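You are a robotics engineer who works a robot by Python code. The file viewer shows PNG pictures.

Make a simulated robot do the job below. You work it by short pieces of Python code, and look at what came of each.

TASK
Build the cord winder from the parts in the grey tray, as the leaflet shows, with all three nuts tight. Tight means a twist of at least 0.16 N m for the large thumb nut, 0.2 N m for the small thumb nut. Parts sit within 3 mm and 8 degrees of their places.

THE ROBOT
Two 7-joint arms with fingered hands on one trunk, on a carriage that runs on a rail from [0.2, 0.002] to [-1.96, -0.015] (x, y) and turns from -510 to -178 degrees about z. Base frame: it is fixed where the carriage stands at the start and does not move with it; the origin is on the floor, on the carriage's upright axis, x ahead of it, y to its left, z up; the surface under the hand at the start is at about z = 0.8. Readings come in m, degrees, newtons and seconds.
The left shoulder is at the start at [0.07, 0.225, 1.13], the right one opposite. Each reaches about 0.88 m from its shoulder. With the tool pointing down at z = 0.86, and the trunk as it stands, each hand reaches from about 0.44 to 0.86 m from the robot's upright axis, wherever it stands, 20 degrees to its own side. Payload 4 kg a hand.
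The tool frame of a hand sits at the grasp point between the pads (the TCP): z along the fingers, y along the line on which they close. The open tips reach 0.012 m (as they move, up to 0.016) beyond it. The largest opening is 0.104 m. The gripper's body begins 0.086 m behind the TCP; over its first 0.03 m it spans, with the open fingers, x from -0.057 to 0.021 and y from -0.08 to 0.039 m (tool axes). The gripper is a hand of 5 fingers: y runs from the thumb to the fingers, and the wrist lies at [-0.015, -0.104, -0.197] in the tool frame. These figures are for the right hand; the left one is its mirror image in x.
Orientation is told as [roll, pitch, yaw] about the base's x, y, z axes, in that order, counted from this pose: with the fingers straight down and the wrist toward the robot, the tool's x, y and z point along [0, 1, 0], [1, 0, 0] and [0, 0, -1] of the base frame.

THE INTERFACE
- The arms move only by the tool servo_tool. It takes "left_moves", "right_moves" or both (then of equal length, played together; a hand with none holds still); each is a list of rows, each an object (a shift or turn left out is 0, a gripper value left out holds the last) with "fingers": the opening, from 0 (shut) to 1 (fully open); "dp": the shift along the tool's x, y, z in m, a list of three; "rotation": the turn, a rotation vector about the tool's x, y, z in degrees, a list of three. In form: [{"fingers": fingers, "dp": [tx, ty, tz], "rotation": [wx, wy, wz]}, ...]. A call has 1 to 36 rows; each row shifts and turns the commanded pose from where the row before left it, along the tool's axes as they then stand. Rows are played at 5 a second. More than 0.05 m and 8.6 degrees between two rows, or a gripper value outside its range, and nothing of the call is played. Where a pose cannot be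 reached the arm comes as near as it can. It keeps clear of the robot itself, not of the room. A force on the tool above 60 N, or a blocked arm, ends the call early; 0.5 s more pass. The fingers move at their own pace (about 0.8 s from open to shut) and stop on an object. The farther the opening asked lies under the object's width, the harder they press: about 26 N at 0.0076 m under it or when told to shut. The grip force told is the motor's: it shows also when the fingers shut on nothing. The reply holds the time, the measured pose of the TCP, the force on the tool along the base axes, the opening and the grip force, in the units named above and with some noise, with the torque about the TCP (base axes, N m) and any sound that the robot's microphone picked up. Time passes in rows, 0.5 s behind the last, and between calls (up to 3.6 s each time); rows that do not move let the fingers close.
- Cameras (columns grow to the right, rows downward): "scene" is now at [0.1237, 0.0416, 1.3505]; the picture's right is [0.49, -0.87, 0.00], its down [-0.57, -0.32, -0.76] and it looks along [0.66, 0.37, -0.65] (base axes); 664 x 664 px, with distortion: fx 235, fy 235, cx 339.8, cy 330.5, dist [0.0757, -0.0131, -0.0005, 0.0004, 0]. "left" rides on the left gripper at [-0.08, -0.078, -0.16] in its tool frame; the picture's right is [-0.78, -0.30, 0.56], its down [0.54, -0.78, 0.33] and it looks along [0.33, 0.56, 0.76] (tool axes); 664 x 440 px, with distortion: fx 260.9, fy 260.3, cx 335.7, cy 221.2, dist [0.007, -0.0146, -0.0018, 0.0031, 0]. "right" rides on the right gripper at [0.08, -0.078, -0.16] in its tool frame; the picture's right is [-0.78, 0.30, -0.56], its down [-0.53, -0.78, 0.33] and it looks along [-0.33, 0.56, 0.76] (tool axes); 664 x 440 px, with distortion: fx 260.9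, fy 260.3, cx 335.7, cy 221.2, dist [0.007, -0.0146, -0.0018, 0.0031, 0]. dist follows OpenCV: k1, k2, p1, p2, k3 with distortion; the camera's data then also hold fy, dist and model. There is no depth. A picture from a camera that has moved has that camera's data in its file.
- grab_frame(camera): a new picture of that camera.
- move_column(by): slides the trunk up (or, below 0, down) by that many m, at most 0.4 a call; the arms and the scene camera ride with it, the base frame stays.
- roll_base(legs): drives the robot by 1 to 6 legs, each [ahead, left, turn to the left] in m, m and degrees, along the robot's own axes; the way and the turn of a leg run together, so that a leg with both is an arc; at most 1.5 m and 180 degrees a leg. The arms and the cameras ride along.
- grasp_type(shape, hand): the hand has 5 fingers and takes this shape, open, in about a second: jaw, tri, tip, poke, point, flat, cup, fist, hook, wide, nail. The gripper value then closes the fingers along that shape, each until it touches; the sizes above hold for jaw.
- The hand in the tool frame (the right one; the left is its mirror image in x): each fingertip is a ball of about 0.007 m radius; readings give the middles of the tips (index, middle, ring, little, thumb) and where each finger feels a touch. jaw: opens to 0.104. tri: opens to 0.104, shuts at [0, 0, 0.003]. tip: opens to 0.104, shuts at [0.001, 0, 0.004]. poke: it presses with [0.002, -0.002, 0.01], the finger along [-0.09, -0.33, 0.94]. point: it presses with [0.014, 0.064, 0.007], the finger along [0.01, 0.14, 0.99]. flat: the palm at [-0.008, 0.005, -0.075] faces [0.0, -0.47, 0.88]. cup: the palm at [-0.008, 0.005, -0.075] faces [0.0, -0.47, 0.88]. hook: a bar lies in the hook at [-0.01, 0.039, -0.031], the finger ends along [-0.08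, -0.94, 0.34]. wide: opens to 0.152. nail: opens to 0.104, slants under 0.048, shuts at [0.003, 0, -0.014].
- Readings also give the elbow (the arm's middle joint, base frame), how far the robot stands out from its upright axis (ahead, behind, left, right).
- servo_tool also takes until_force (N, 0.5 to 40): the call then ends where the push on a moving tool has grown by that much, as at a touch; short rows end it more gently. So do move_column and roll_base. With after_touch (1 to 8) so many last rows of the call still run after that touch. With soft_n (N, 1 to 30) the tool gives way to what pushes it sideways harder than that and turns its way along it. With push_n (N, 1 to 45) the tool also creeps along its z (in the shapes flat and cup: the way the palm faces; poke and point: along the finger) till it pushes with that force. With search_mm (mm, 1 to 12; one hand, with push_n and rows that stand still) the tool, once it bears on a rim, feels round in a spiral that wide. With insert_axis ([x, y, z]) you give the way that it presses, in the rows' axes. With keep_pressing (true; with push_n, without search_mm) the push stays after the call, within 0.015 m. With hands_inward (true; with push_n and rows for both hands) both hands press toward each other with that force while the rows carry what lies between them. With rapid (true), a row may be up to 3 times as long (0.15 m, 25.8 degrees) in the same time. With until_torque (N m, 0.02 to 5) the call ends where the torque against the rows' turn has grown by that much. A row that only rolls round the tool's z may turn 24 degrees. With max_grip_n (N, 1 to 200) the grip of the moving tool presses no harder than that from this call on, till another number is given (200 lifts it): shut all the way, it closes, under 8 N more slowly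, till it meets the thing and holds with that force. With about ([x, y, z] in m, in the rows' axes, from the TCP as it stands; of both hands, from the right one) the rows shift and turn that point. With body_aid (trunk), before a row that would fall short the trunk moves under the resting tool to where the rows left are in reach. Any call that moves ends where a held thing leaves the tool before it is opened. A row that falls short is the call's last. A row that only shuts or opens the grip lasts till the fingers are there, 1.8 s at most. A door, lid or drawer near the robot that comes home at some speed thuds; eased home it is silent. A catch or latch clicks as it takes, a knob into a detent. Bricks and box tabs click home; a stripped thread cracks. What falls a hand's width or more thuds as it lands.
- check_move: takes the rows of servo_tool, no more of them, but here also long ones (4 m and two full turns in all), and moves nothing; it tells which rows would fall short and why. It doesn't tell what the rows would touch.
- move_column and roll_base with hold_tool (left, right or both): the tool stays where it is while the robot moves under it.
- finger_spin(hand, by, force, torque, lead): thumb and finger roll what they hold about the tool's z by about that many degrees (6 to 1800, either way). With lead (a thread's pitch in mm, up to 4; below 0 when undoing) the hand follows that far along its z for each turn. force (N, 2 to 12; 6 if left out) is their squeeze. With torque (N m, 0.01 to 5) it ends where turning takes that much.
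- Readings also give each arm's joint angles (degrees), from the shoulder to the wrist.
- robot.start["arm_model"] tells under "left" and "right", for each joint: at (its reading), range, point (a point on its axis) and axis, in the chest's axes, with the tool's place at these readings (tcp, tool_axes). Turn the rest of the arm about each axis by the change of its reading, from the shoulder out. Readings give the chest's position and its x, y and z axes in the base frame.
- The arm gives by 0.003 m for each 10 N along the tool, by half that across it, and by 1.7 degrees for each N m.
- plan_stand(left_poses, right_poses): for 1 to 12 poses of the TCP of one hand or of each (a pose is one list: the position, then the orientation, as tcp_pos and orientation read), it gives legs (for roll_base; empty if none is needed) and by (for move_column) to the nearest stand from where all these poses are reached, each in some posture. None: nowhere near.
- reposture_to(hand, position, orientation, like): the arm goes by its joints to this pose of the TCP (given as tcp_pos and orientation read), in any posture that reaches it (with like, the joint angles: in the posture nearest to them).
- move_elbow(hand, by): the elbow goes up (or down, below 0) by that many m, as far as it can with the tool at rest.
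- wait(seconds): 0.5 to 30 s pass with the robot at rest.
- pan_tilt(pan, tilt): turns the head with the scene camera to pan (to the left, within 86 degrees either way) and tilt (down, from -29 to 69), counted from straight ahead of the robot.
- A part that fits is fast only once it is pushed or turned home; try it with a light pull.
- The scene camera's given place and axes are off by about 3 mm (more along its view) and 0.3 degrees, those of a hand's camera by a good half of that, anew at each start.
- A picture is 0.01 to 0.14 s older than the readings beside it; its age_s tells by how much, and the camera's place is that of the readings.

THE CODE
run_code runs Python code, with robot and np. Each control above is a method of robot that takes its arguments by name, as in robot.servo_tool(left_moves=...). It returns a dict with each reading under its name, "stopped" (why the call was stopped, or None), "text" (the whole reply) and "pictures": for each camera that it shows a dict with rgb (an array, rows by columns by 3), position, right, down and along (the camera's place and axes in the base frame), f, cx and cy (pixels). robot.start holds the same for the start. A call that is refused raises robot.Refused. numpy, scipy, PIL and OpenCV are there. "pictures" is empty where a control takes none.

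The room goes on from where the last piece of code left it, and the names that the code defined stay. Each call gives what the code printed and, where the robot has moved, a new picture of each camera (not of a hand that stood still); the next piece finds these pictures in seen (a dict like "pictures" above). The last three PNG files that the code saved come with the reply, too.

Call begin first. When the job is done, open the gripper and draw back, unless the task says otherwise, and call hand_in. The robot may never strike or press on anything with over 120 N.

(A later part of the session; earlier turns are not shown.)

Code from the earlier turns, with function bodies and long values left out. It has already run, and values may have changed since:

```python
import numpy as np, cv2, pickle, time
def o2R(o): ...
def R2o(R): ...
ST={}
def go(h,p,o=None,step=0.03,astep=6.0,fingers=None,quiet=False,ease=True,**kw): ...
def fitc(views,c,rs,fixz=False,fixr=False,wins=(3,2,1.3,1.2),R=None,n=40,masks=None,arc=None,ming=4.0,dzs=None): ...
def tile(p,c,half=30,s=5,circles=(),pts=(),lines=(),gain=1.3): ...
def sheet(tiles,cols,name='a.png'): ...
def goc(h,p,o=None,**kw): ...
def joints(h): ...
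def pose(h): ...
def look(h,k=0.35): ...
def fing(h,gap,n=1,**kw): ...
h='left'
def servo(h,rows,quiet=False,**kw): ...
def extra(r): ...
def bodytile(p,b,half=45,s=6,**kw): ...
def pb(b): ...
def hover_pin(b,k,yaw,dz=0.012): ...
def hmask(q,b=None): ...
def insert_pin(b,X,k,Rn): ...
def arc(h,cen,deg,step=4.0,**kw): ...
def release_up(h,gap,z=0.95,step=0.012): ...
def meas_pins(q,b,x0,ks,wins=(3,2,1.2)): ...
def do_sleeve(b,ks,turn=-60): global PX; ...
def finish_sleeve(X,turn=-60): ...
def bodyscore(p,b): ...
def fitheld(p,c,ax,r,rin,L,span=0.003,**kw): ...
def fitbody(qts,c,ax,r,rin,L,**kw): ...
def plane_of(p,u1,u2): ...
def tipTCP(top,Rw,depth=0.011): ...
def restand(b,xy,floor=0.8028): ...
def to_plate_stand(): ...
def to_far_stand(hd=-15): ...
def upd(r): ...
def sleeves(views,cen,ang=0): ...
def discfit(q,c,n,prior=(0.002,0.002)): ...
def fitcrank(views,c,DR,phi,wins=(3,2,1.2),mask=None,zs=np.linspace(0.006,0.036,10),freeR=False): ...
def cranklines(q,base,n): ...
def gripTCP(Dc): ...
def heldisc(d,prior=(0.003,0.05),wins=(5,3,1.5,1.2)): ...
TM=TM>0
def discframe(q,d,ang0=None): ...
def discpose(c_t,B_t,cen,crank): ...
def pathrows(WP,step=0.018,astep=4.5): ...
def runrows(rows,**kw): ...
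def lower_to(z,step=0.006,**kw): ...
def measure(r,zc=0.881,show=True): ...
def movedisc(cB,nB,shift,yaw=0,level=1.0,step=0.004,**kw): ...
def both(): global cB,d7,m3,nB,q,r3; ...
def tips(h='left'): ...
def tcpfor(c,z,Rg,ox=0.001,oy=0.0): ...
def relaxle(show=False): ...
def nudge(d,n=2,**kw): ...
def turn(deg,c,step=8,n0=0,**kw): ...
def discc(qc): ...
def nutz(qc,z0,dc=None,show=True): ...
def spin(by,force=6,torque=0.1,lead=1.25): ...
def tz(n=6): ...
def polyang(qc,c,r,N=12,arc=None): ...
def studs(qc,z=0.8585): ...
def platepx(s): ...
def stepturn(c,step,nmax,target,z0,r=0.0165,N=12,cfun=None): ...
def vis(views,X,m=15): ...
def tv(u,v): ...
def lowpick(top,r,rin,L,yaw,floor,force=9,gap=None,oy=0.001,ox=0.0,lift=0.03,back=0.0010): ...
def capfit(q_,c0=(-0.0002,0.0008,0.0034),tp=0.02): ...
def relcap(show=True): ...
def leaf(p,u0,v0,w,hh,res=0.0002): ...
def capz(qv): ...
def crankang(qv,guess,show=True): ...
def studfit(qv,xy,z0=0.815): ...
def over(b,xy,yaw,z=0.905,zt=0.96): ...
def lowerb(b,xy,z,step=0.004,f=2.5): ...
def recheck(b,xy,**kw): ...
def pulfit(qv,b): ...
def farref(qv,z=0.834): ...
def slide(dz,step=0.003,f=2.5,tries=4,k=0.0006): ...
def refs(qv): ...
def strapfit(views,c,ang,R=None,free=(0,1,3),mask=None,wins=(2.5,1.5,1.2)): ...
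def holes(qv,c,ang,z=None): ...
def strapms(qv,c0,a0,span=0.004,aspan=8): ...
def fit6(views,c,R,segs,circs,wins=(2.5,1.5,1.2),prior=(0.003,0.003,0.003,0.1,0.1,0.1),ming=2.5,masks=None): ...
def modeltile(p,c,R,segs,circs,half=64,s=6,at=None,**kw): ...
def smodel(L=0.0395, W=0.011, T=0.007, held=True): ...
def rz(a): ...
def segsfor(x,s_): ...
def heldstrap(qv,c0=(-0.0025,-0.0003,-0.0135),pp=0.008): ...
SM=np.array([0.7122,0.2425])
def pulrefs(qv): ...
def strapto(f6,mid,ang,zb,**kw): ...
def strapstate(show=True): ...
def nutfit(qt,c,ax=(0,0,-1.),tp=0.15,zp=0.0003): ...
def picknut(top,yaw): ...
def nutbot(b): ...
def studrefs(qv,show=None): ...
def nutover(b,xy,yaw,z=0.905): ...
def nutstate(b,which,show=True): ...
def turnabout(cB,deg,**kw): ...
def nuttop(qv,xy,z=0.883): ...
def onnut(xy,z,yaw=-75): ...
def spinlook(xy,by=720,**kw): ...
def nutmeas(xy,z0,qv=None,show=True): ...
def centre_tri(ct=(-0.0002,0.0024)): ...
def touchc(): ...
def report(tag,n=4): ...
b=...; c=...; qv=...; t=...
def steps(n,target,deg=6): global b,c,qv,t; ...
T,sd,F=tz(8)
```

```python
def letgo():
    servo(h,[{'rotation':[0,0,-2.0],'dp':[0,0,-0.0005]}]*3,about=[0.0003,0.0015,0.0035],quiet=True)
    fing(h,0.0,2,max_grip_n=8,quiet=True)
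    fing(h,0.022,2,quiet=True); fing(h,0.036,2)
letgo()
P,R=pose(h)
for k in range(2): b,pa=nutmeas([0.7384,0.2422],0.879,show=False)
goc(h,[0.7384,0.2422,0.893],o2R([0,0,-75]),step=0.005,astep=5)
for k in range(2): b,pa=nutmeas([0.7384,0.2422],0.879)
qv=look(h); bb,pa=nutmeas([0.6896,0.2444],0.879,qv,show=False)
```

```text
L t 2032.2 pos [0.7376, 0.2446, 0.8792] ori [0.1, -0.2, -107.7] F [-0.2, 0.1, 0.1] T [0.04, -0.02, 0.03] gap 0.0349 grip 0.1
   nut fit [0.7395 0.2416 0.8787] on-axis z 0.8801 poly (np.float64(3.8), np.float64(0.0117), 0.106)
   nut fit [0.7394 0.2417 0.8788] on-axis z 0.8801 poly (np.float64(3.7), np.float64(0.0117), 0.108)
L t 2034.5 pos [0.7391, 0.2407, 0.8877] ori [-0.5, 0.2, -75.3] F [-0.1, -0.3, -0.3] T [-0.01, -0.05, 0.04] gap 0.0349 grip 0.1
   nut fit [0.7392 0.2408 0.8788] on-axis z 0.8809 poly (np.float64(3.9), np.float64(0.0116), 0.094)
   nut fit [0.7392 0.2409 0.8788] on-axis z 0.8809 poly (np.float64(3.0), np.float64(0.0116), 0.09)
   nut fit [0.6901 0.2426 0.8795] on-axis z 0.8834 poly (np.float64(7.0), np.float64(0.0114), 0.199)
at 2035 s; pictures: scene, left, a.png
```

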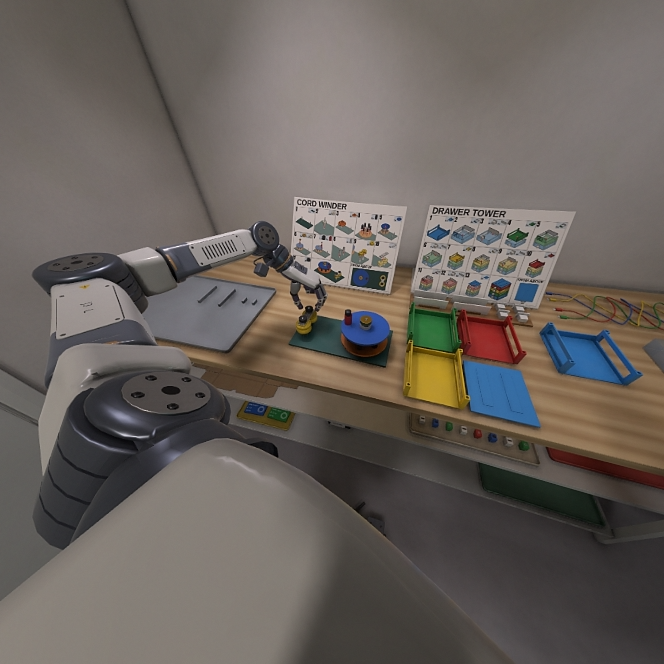

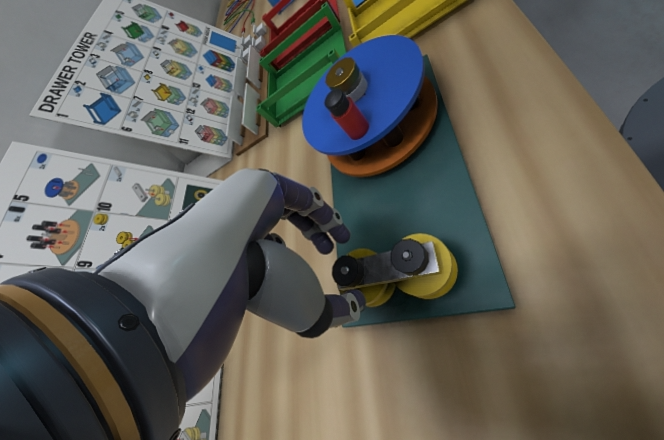

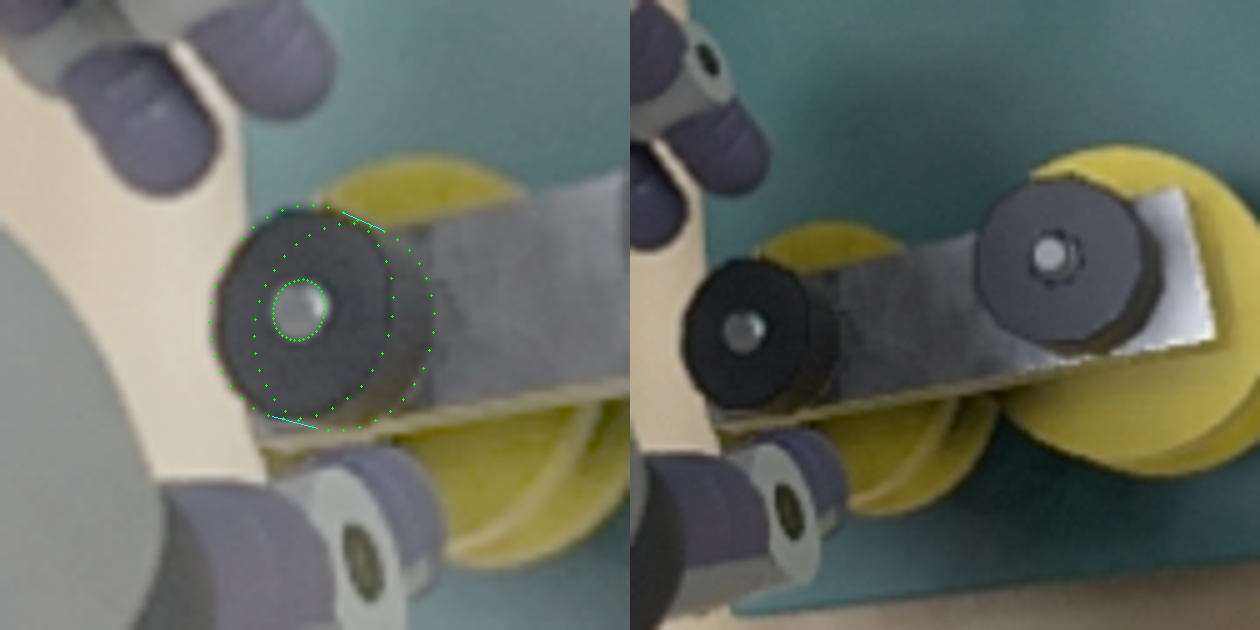

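```python
print('heard (last ever):',ST.get('heard'))
Ts=[]
for i in range(30):
    r=upd(robot.wait(seconds=0.5)); Ts.append(r['left_ft_torque'][2])
Ts=np.array(Ts); print(Ts, Ts.mean().round(4), Ts.std().round(4), np.corrcoef(Ts[:-1],Ts[1:])[0,1].round(2))
print(r['text'][:1200])
```

```text
heard (last ever): snap
[ 0.03  0.   -0.01  0.03  0.02  0.   -0.01  0.02 -0.03 -0.01 -0.01 -0.01  0.02 -0.02  0.01 -0.04  0.02  0.02  0.    0.04  0.01  0.01  0.   -0.03  0.    0.01
 -0.01  0.02 -0.01  0.02] 0.003 0.019 -0.19
time_s: 2049.8
left_tcp_pos: [0.7392, 0.2405, 0.8878]
left_orientation: [-0.4, 0.3, -75.5]
left_ft_force: [-0.2, 0.6, -0.2]
left_mean force: [-0.33, -0.06, 0.15]
left_ft_torque: [0.0, 0.0, 0.02]
left_finger_gap: 0.0349
left_finger_force: 0.1
left_shape: tri
left_fingertips: [[-0.0084, 0.025, 0.0045], [0.0081, 0.0248, 0.0036], [0.0247, -0.0063, -0.0561], [0.0368, -0.0079, -0.0615], [-0.0004, -0.026, 0.0038]]
left_joint angles: [48.5, 84.4, -52.7, 85.3, 117.7, -64.3, -58.9]
left_elbow: [0.4321, 0.4615, 1.1113]
right_tcp_pos: [0.3627, -0.4448, 1.0575]
right_orientation: [-0.1, -0.1, -14.8]
right_ft_force: [-0.7, -1.0, 0.9]
right_mean force: [0.47, 0.33, -0.36]
right_ft_torque: [-0.02, 0.02, 0.03]
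right_finger_gap: 0.0163
right_finger_force: 0.1
right_shape: jaw
right_fingertips: [[0.0064, 0.0146, 0.0041], [-0.0106, 0.0146, 0.0032], [-0.0277, 0.0148, 0.0], [-0.0437, 0.0167, -0.0124], [-0.0005, -0.0159, 0.0034]]
right_joint angles: [119.6, 80.7, -95.4, 131.9, -95.3, 76.9, -137.0]
right_elbow: [-0.0235, -0.5605, 1.1714]
trunk travel left (down, up): [-0.629, 0.311]
robot x, y, heading: [0.0938, 0.0029, -24.6]
stands out: [0.55, 2.104, 0.64, 1.087]
chest position: [0.0892, -0.0002, 1.1341
at 2050 s; pictures: scene
```

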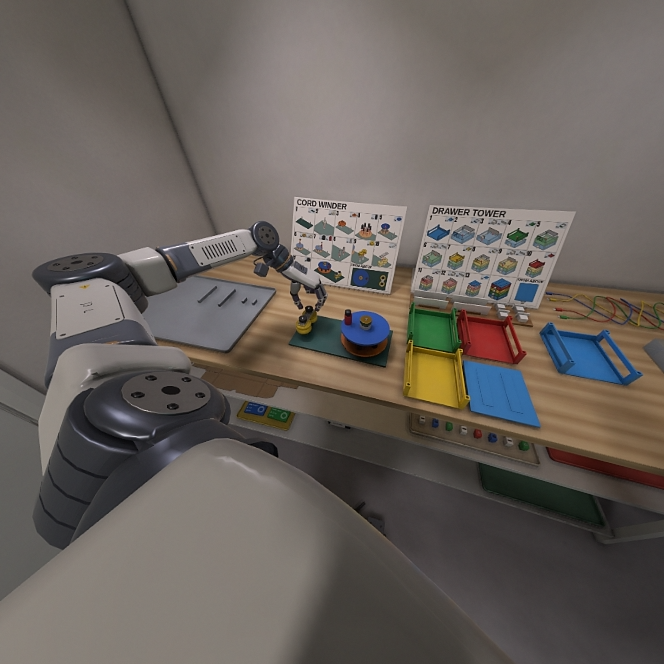

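```python
P,R=pose(h); go(h,[P[0],P[1],0.905],R,step=0.006,quiet=True)
goc(h,[0.6896,0.2444,0.905],o2R([0,0,-55]),step=0.012,astep=5)
b,pa=nutmeas([0.6896,0.2444],0.879,show=False)
NXY=b['c'][:2].copy()
Rg=o2R([0,0,-55]); ct=np.array([-0.0009,0.0017,0])
tgt=np.r_[NXY,0.8797]-Rg@ct
go(h,tgt+[0,0,0.008],Rg,step=0.005,quiet=True)
go(h,tgt,Rg,step=0.003,until_force=2.5)
robot.wait(seconds=0.5)
qv=look(h); bt=nutfit(qv['tool'],ct,(0,0,-1.),tp=0.01,zp=0.001); pb(bt)
b,pa=nutmeas(NXY,0.879,qv)
```

```text
L t 2053.4 pos [0.6888, 0.2454, 0.9061] ori [0.3, -0.1, -54.6] F [-0.5, 0.7, 0.5] T [-0.02, -0.05, 0.01] gap 0.0349 grip 0.1
   nut fit [0.6896 0.2432 0.879 ] on-axis z 0.8793 poly (np.float64(4.0), np.float64(0.0115), 0.075)
L t 2056.4 pos [0.6901, 0.2456, 0.8802] ori [0.3, 0.0, -54.6] F [-0.5, -0.7, 0.1] T [0.02, 0.02, 0.02] gap 0.0349 grip 0.1
  top [-1.36  1.25  0.07] bot [-1.33  1.27  9.37] tilt [-0.21 -0.14] 0.17
   nut fit [0.6895 0.2436 0.8786] on-axis z 0.8784 poly (np.float64(4.5), np.float64(0.0117), 0.087)
at 2057 s; pictures: scene, left, a.png
```

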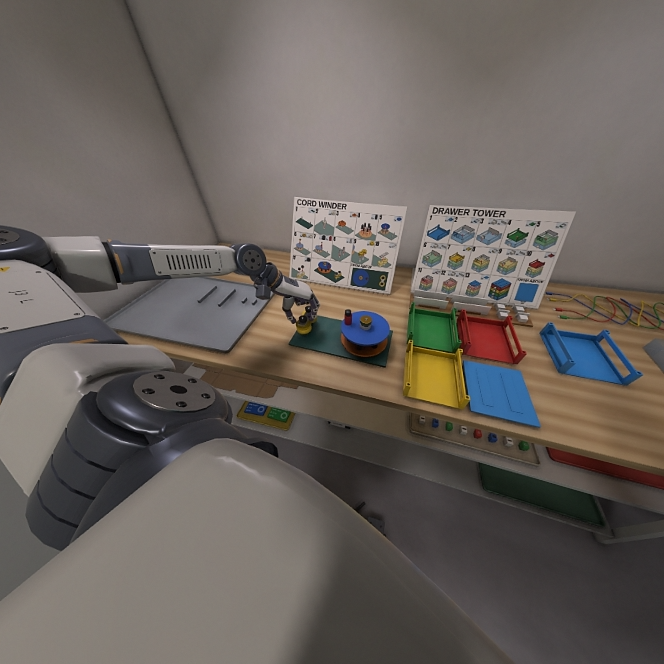

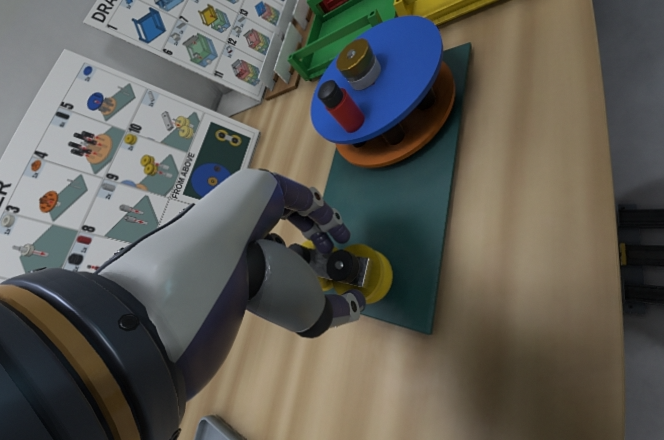

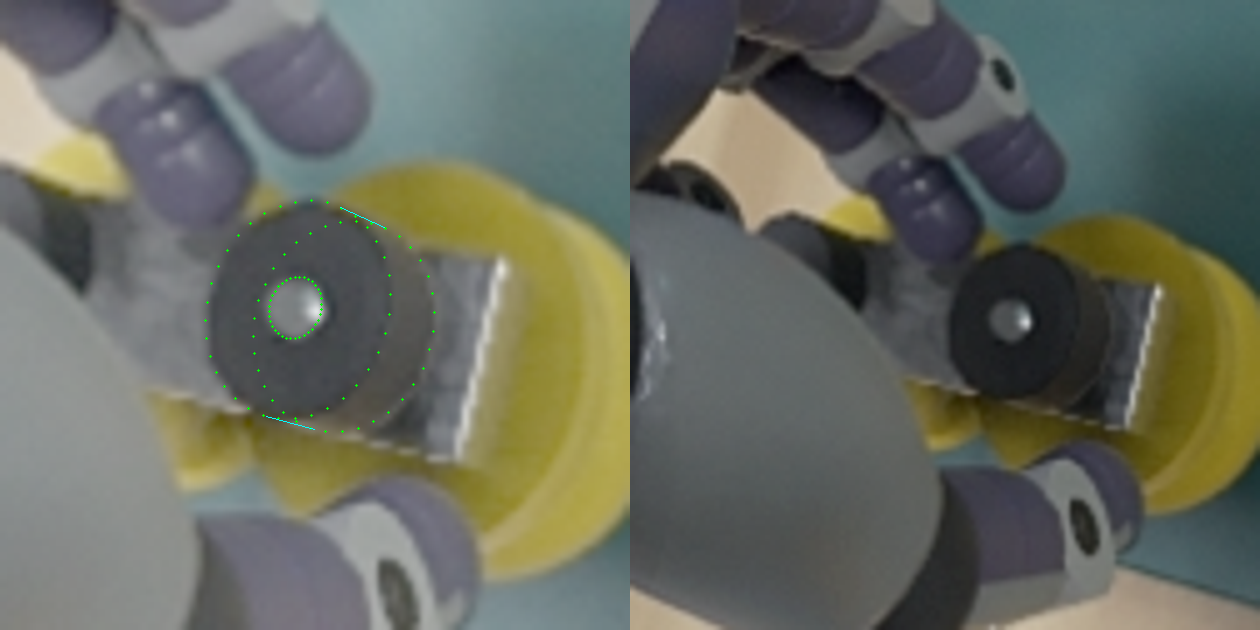

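```python
fing(h,0.0,6,max_grip_n=6,quiet=True); report('6N')
fing(h,0.0,3,max_grip_n=14,quiet=True)
fing(h,0.0,3,max_grip_n=26,quiet=True); report('26N')
servo(h,[{}]*6,push_n=7,quiet=True); report('push')
def steps(n,target,deg=6,ns=8):
    global c,qv,b,t
    for i in range(n):
        r=servo(h,[{'rotation':[0,0,deg/3]}]*3,about=[0.0003,0.0015,0.0035],quiet=True); extra(r)
        print('   first T',r['left_ft_torque'][2],end=' ')
        t,c,qv,b=report(i,ns)
        if t>target: break
    print('      disc',discc(qv),ST['left_touch'],ST.get('heard'))
    sheet([bodytile(qv['tool'],b,45,7,gain=2.0),tile(qv,np.r_[SM,0.865],63,5)],2)
steps(6,0.25,deg=7.5)
```

```text
6N yaw -54.8 z 0.8797 Tz -0.019 F [-0.2 -1.7  0.1] grip 6.2 nut [0.6892 0.244 ] poly 6.2 0.099 tc [0.3 0.8 3.8]
26N yaw -54.9 z 0.8796 Tz 0.11 F [1.1 0.4 0.2] grip 26.2 nut [0.6893 0.2431] poly 5.9 0.177 tc [2.  0.7 3.7]
push yaw -55.0 z 0.8789 Tz -0.007 F [-1.5 -0.8  7. ] grip 25.9 nut [0.6897 0.2431] poly 4.9 0.168 tc [0.2 0.1 3.9]
   first T 0.07 0 yaw -62.4 z 0.8785 Tz 0.043 F [-0.4 -0.7  6.3] grip 25.4 nut [0.6898 0.2433] poly 4.3 0.133 tc [1.  0.8 3.7]
   first T 0.18 1 yaw -69.9 z 0.8787 Tz 0.18 F [-2.7 -1.4  6.9] grip 26.0 nut [0.6903 0.243 ] poly 6.1 0.173 tc [1.4 0.7 3.2]
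   first T 0.14 2 yaw -77.4 z 0.8789 Tz 0.116 F [-4.  -0.6  5. ] grip 26.0 nut [0.6906 0.2431] poly 2.3 0.205 tc [1.4 0.1 3.7]
   first T 0.15 3 yaw -84.8 z 0.8788 Tz 0.167 F [-4.2 -0.5  7. ] grip 26.1 nut [0.6911 0.2431] poly 19.2 0.196 tc [2.  0.5 3. ]
   first T 0.26 4 yaw -92.3 z 0.8783 Tz 0.239 F [-6.4  0.7  6.6] grip 26.5 nut [0.6897 0.2438] poly 17.1 0.236 tc [ 1.3 -0.3  3.1]
   first T 0.3 5 yaw -99.7 z 0.8787 Tz 0.234 F [-6.6  1.6  5.6] grip 25.7 nut [0.6906 0.2427] poly 8.0 0.216 tc [2.3 0.2 3.7]
      disc [0.708  0.0585 0.8725] [[-0.0054, 0.0089, 0.0051], [0.0077, 0.0105, 0.0029], None, None, [0.002, -0.0115, 0.0032]] snap
at 2098 s; pictures: scene, left, a.png
```

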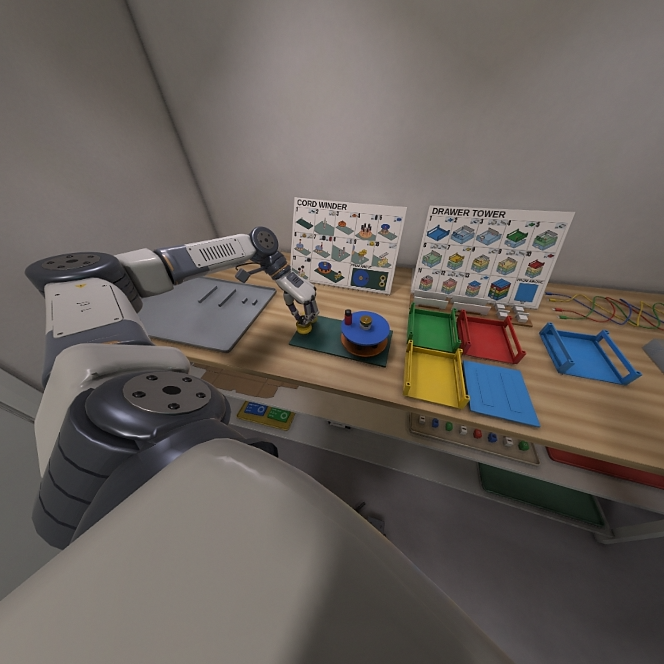

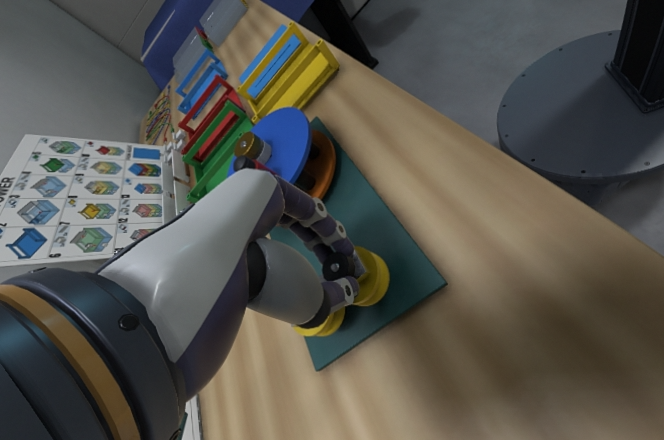

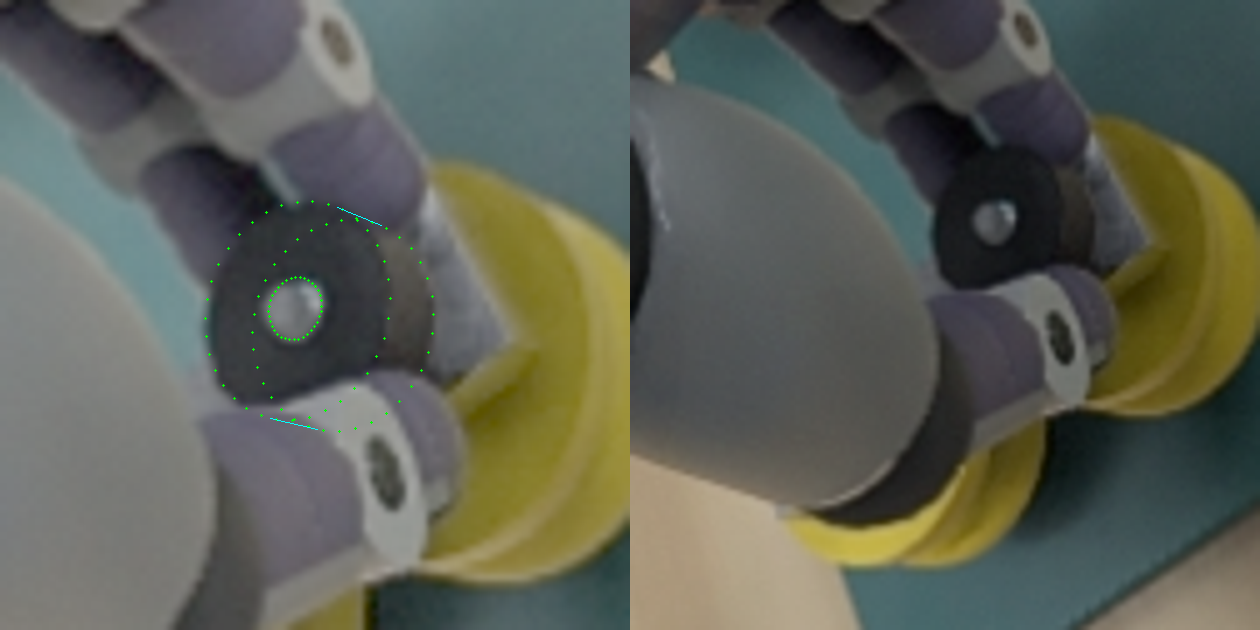

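```python
nudge([-0.0011,0.0002,0]); t,c,qv,b=report('eased',8)
steps(2,0.27,deg=7.5); joints(h)
```

```text
nudge [-0.0011, 0.0002, 0] pos [0.6879, 0.2441, 0.8782] Fm [-5.7, 1.0, 5.7] None
eased yaw -99.6 z 0.8785 Tz 0.238 F [-5.   0.9  5.5] grip 26.5 nut [0.6837 0.2439] poly 24.9 0.344 tc [-3.4  1.4  6.2]
   first T 0.25 0 yaw -107.3 z 0.879 Tz 0.22 F [-5.8  0.3  4.4] grip 26.0 nut [0.6863 0.2438] poly 29.1 0.582 tc [-0.1  1.3  5.3]
   first T 0.42 1 yaw -114.6 z 0.879 Tz 0.394 F [-4.6  1.7  5.8] grip 26.3 nut [0.6816 0.2453] poly 5.6 0.463 tc [-3.4  0.8  5.8]
      disc [0.7063 0.0572 0.8727] [[-0.0073, 0.0142, 0.011], [0.0074, 0.0097, 0.0038], None, None, [0.0016, -0.0122, 0.0027]] snap
   j [50.1, 80.3, -53.3, 81.7, 121.5, -86.8, -92.1] elbow [0.4456, 0.4468, 1.0991] out [0.501, 2.104, 0.633, 1.087]
at 2113 s; pictures: scene, left, a.png
```

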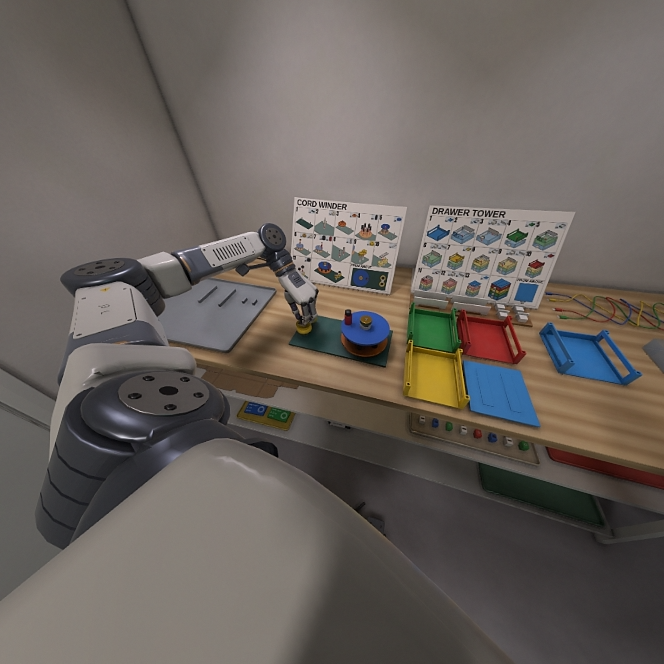

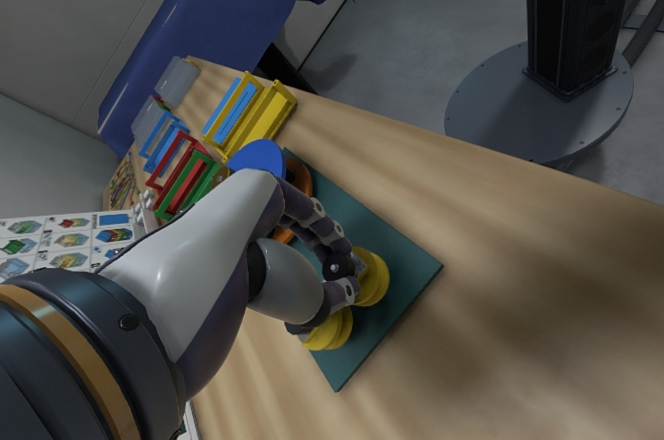

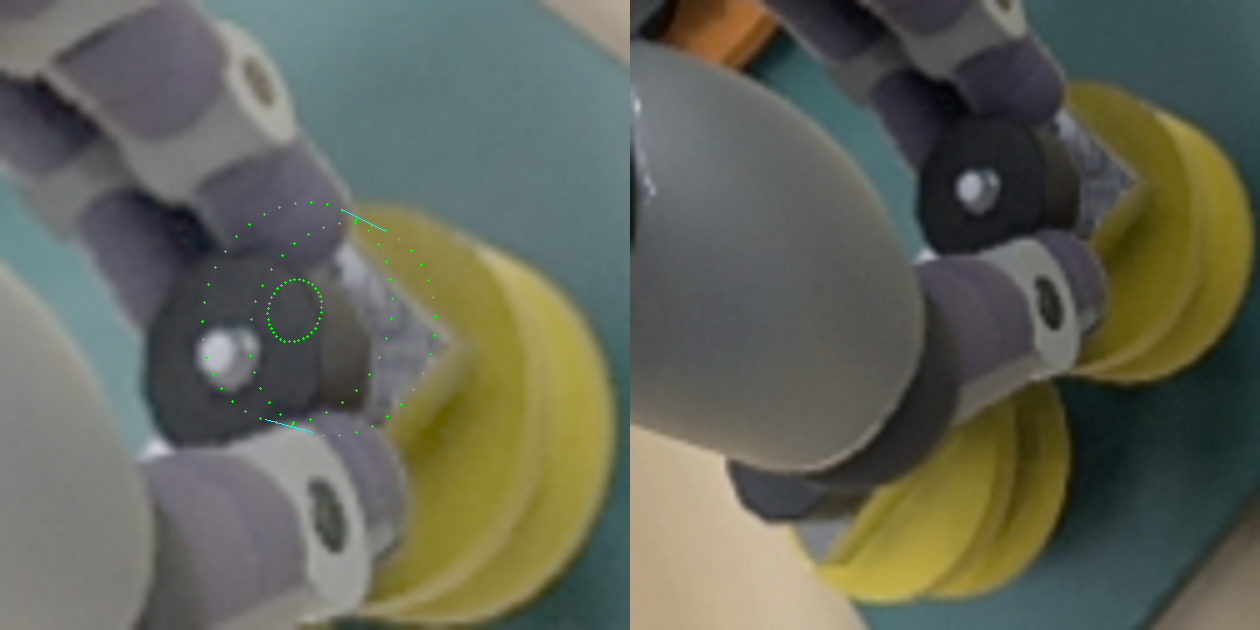

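```python
letgo()
P,R=pose(h); go(h,[P[0],P[1],0.892],R,step=0.004,quiet=True)
goc(h,[0.6890,0.2436,0.895],o2R([0,0,-55]),step=0.005,astep=5)
robot.wait(seconds=0.5)
for k in range(2): b,pa=nutmeas([0.6890,0.2436],0.879)
NXY=b['c'][:2].copy()
qv=look(h); print(discc(qv))
```

```text
L t 2117.3 pos [0.6896, 0.2467, 0.8789] ori [0.2, -0.1, -108.8] F [0.2, 0.5, -0.4] T [0.04, -0.01, 0.0] gap 0.036 grip 0.1
L t 2122.1 pos [0.689, 0.2445, 0.8926] ori [-0.2, 0.1, -55.0] F [-0.2, -0.7, 0.3] T [0.02, 0.01, -0.01] gap 0.036 grip 0.0
   nut fit [0.69   0.2431 0.8791] on-axis z 0.8806 poly (np.float64(24.9), np.float64(0.0116), 0.108)
   nut fit [0.6899 0.2431 0.8791] on-axis z 0.8807 poly (np.float64(24.8), np.float64(0.0116), 0.113)
[0.7076 0.0574 0.8729]
at 2123 s; pictures: scene, left, a.png
```

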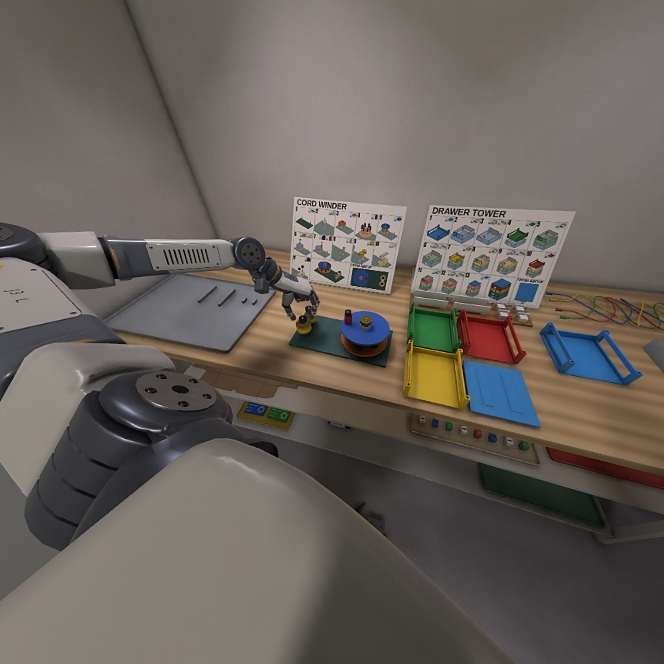

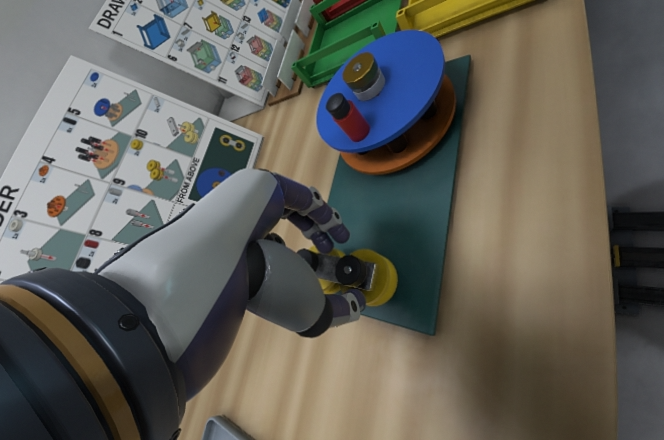

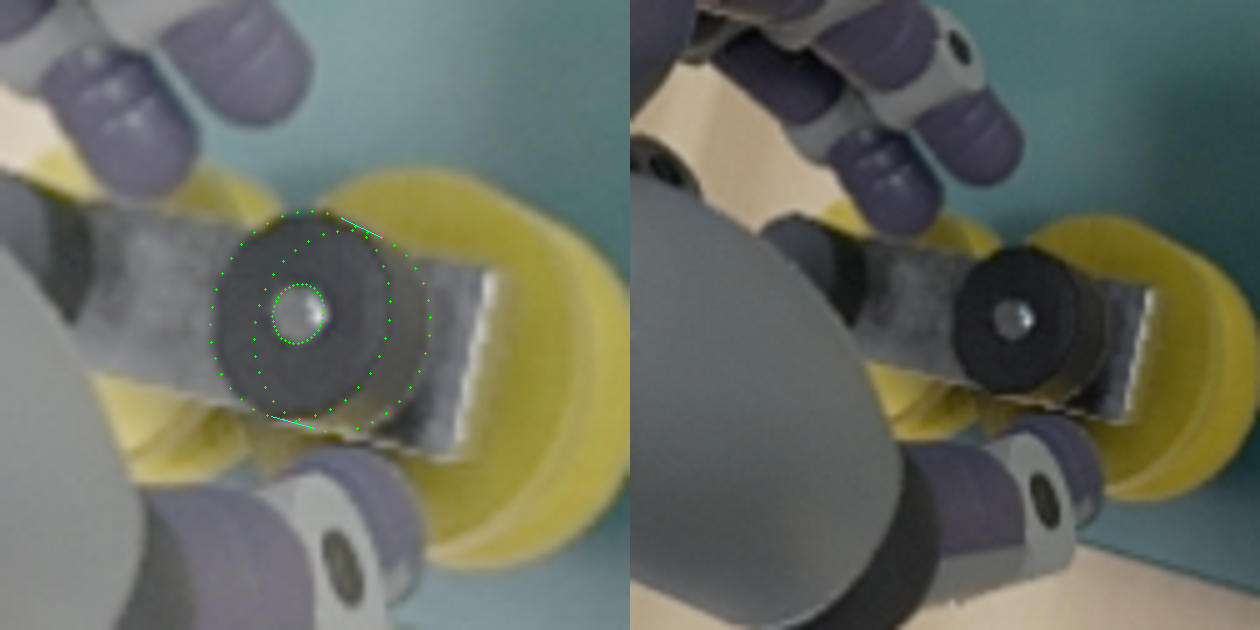

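```python
def griphigh(xy,yaw=-58,z=0.8817,g=22):
    Rg=o2R([0,0,yaw]); ct=np.array([-0.0012,0.0017,0])
    tgt=np.r_[xy,z]-Rg@ct
    goc(h,tgt+[0,0,0.007],Rg,step=0.005,astep=5,quiet=True)
    go(h,tgt,Rg,step=0.003,until_force=2.5)
    robot.wait(seconds=0.5)
    qv=look(h); bt=nutfit(qv['tool'],ct+[0,0,0.002],(0,0,-1.),tp=0.01,zp=0.001); pb(bt)
    fing(h,0.0,6,max_grip_n=6,quiet=True); report('6N')
    fing(h,0.0,3,max_grip_n=14,quiet=True)
    fing(h,0.0,3,max_grip_n=g,quiet=True); report('grip')
    servo(h,[{}]*6,push_n=5,quiet=True); report('push'); print(ST['left_touch'])
def report(tag,n=4):
    T,sd,F=tz(n); qv=look(h); P,R=qv['tcp'],qv['Rt']
    c=np.array([0.0005,0.001,0.0035])
    Tn=T+np.cross(-(R@c),F)
    b=nutfit(qv['tool'],np.r_[-0.0012,0.0015,P[2]-0.8792],(0,0,-1.),tp=0.01,zp=0.0005)
    cB=P+R@b['c']; pa=polyang(qv,cB,0.0116)
    tch=[None if x is None else round(x[2]*1000,1) for x in (ST.get('left_touch') or [])]
    print(tag,'yaw',round(R2o(R)[2],1),'z',P[2].round(4),'Tz',Tn[2].round(3),'sd',round(sd,3),'F',F.round(1),'grip',ST['left_finger_force'],'nut',cB[:2],'poly',float(pa[0]),pa[2],'touch z',tch)
    return Tn[2],c,qv,b
griphigh(NXY)
steps(4,0.26,deg=6)
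```

```text
L t 2125.1 pos [0.6893, 0.246, 0.8808] ori [-0.2, 0.1, -57.7] F [-0.2, 0.2, -0.2] T [-0.03, 0.03, -0.01] gap 0.036 grip 0.1
  top [-1.33  1.6   2.05] bot [-1.28  1.77 11.35] tilt [-0.31 -1.02] 0.14
6N yaw -57.9 z 0.8808 Tz 0.003 sd 0.022 F [-0.  -0.8  0.3] grip 5.8 nut [0.6893 0.2434] poly 25.7 0.107 touch z [4.1, 4.2, None, None, 3.0]
grip yaw -57.8 z 0.8808 Tz 0.046 sd 0.015 F [-0.4 -1.   0.2] grip 22.0 nut [0.6894 0.2436] poly 22.7 0.182 touch z [3.5, 3.4, None, None, 2.6]
push yaw -57.6 z 0.8791 Tz 0.05 sd 0.037 F [-0.7  0.4  5.2] grip 21.9 nut [0.6889 0.2436] poly 25.9 0.104 touch z [3.3, 4.2, None, None, 3.3]
[[-0.0073, 0.0104, 0.0033], [0.0066, 0.0093, 0.0042], None, None, [0.0013, -0.0113, 0.0033]]
   first T -0.01 0 yaw -64.0 z 0.8791 Tz -0.039 sd 0.057 F [2.2 0.2 2.8] grip 22.0 nut [0.6884 0.2431] poly 27.8 0.14 touch z [3.7, 3.3, None, None, 2.1]
   first T -0.1 1 yaw -69.9 z 0.8792 Tz -0.019 sd 0.016 F [ 4.6 -1.1  3.2] grip 21.8 nut [0.6878 0.2431] poly 28.4 0.144 touch z [4.1, 3.0, None, None, 0.9]
   first T 0.06 2 yaw -75.7 z 0.8792 Tz 0.117 sd 0.033 F [ 3.1 -1.4  3.2] grip 22.3 nut [0.6879 0.2436] poly 25.9 0.156 touch z [3.8, 3.3, None, None, 1.8]
   first T 0.18 3 yaw -81.6 z 0.8796 Tz 0.208 sd 0.028 F [ 3.8 -1.9  3.2] grip 21.9 nut [0.6875 0.2428] poly 21.4 0.172 touch z [4.7, 3.6, None, None, 3.1]
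      disc [0.7049 0.0566 0.8722] [[-0.0091, 0.0108, 0.0047], [0.0059, 0.0074, 0.0036], None, None, [-0.0004, -0.0103, 0.0031]] snap
at 2157 s; pictures: scene, left, a.png
```

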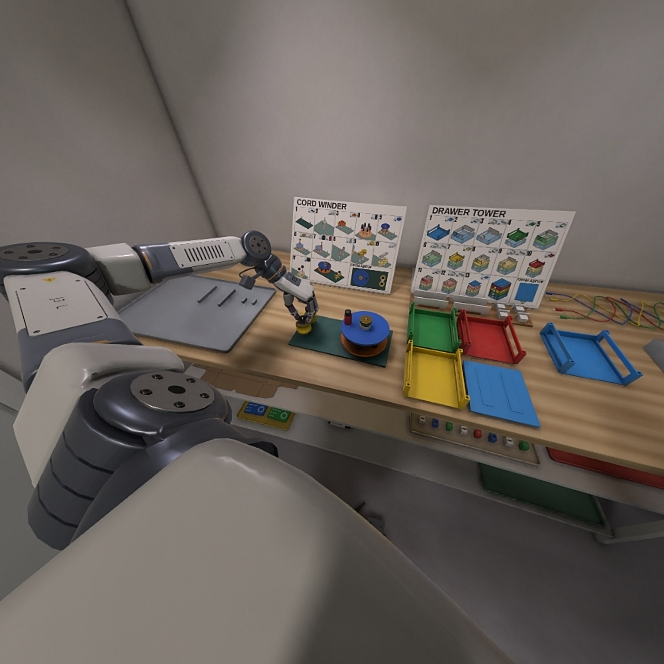

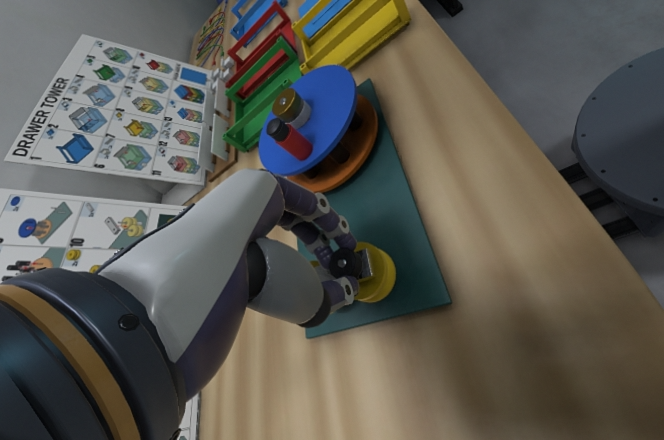

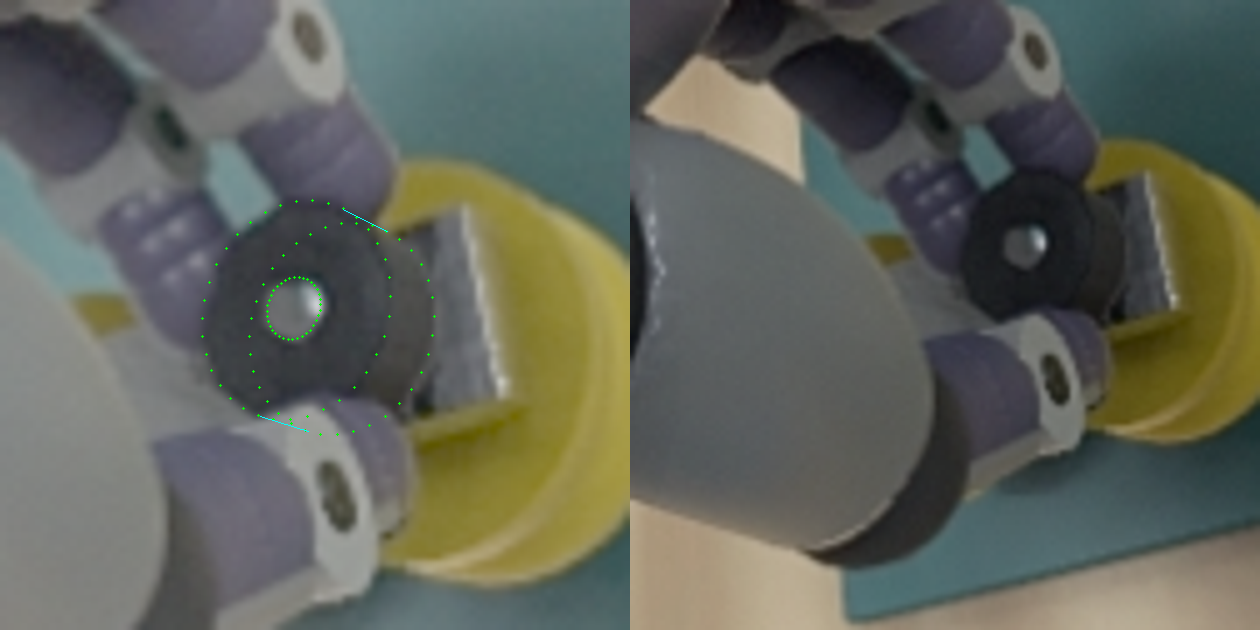

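```python
nudge([0.0010,-0.0004,-0.0005]); 
steps(3,0.27,deg=6)
```

```text
nudge [0.001, -0.0004, -0.0005] pos [0.6925, 0.2447, 0.8792] Fm [1.21, -1.61, 4.99] None
   first T 0.19 0 yaw -87.6 z 0.8789 Tz 0.192 sd 0.033 F [2.1 0.1 5.5] grip 21.8 nut [0.6886 0.2434] poly 25.8 0.163 touch z [4.7, 3.3, None, None, 3.7]
   first T 0.28 1 yaw -93.6 z 0.8785 Tz 0.236 sd 0.05 F [ 0.9 -0.5  4.4] grip 22.2 nut [0.6881 0.2436] poly 25.7 0.151 touch z [3.5, 3.0, None, None, 3.0]
   first T 0.21 2 yaw -99.8 z 0.8787 Tz 0.117 sd 0.044 F [ 6.4 -3.1  2.6] grip 22.3 nut [0.6957 0.2403] poly 0.6 0.378 touch z [4.1, 3.2, None, None, 2.0]
      disc [0.7058 0.0578 0.8725] [[-0.0087, 0.0115, 0.0041], [0.0032, 0.0035, 0.0032], None, None, [0.0007, -0.008, 0.002]] snap
at 2173 s; pictures: scene, left, a.png
```

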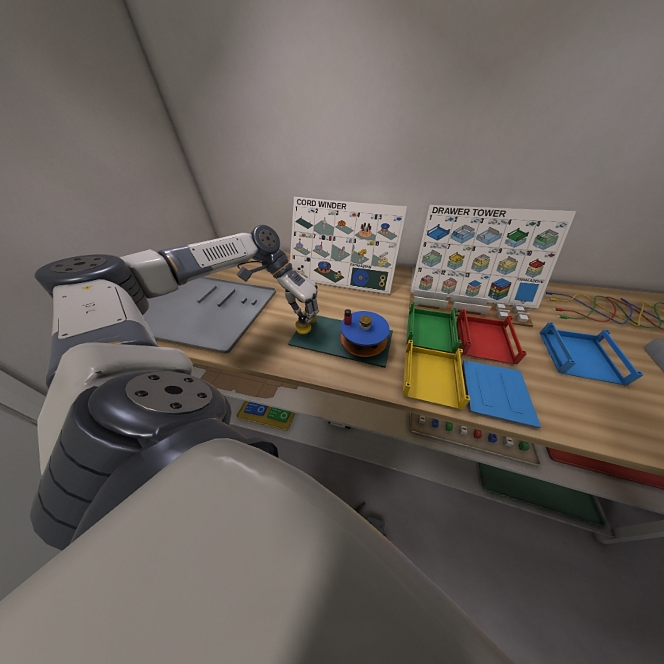

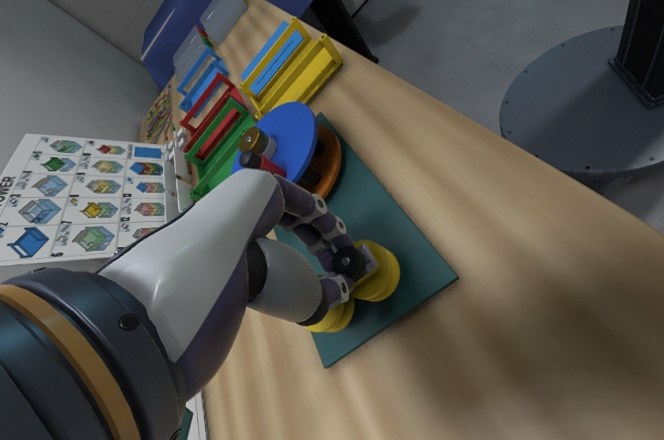

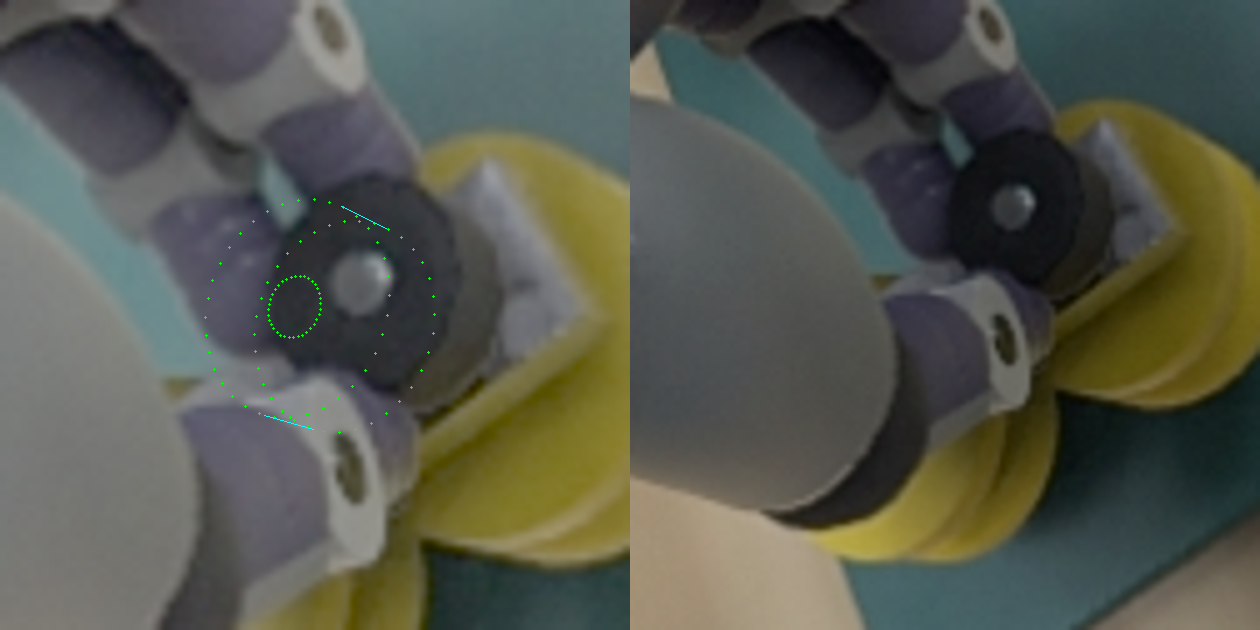

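```python
fing(h,0.0,2,max_grip_n=8,quiet=True)
fing(h,0.026,2,quiet=True); fing(h,0.040,2)
P,R=pose(h); go(h,[P[0],P[1],0.894],R,step=0.004,quiet=True)
goc(h,[0.6885,0.2436,0.895],o2R([0,0,-55]),step=0.005,astep=5)
robot.wait(seconds=0.5)
for k in range(2): b,pa=nutmeas([0.6885,0.2436],0.879)
NXY=b['c'][:2].copy()
qv=look(h); print(discc(qv))
```

```text
L t 2177.4 pos [0.6987, 0.2422, 0.8791] ori [0.5, -0.2, -99.9] F [0.7, 0.6, -0.3] T [0.0, 0.03, -0.01] gap 0.0381 grip 0.0
L t 2182.0 pos [0.6865, 0.2449, 0.8945] ori [-0.4, 0.1, -55.2] F [0.6, -0.9, 0.2] T [0.02, 0.02, -0.02] gap 0.0382 grip 0.0
   nut fit [0.6901 0.2425 0.8789] on-axis z 0.8816 poly (np.float64(21.9), np.float64(0.0116), 0.066)
   nut fit [0.6902 0.2425 0.8788] on-axis z 0.8816 poly (np.float64(21.6), np.float64(0.0116), 0.075)
[0.7082 0.0569 0.8722]
at 2183 s; pictures: scene, left, a.png
```

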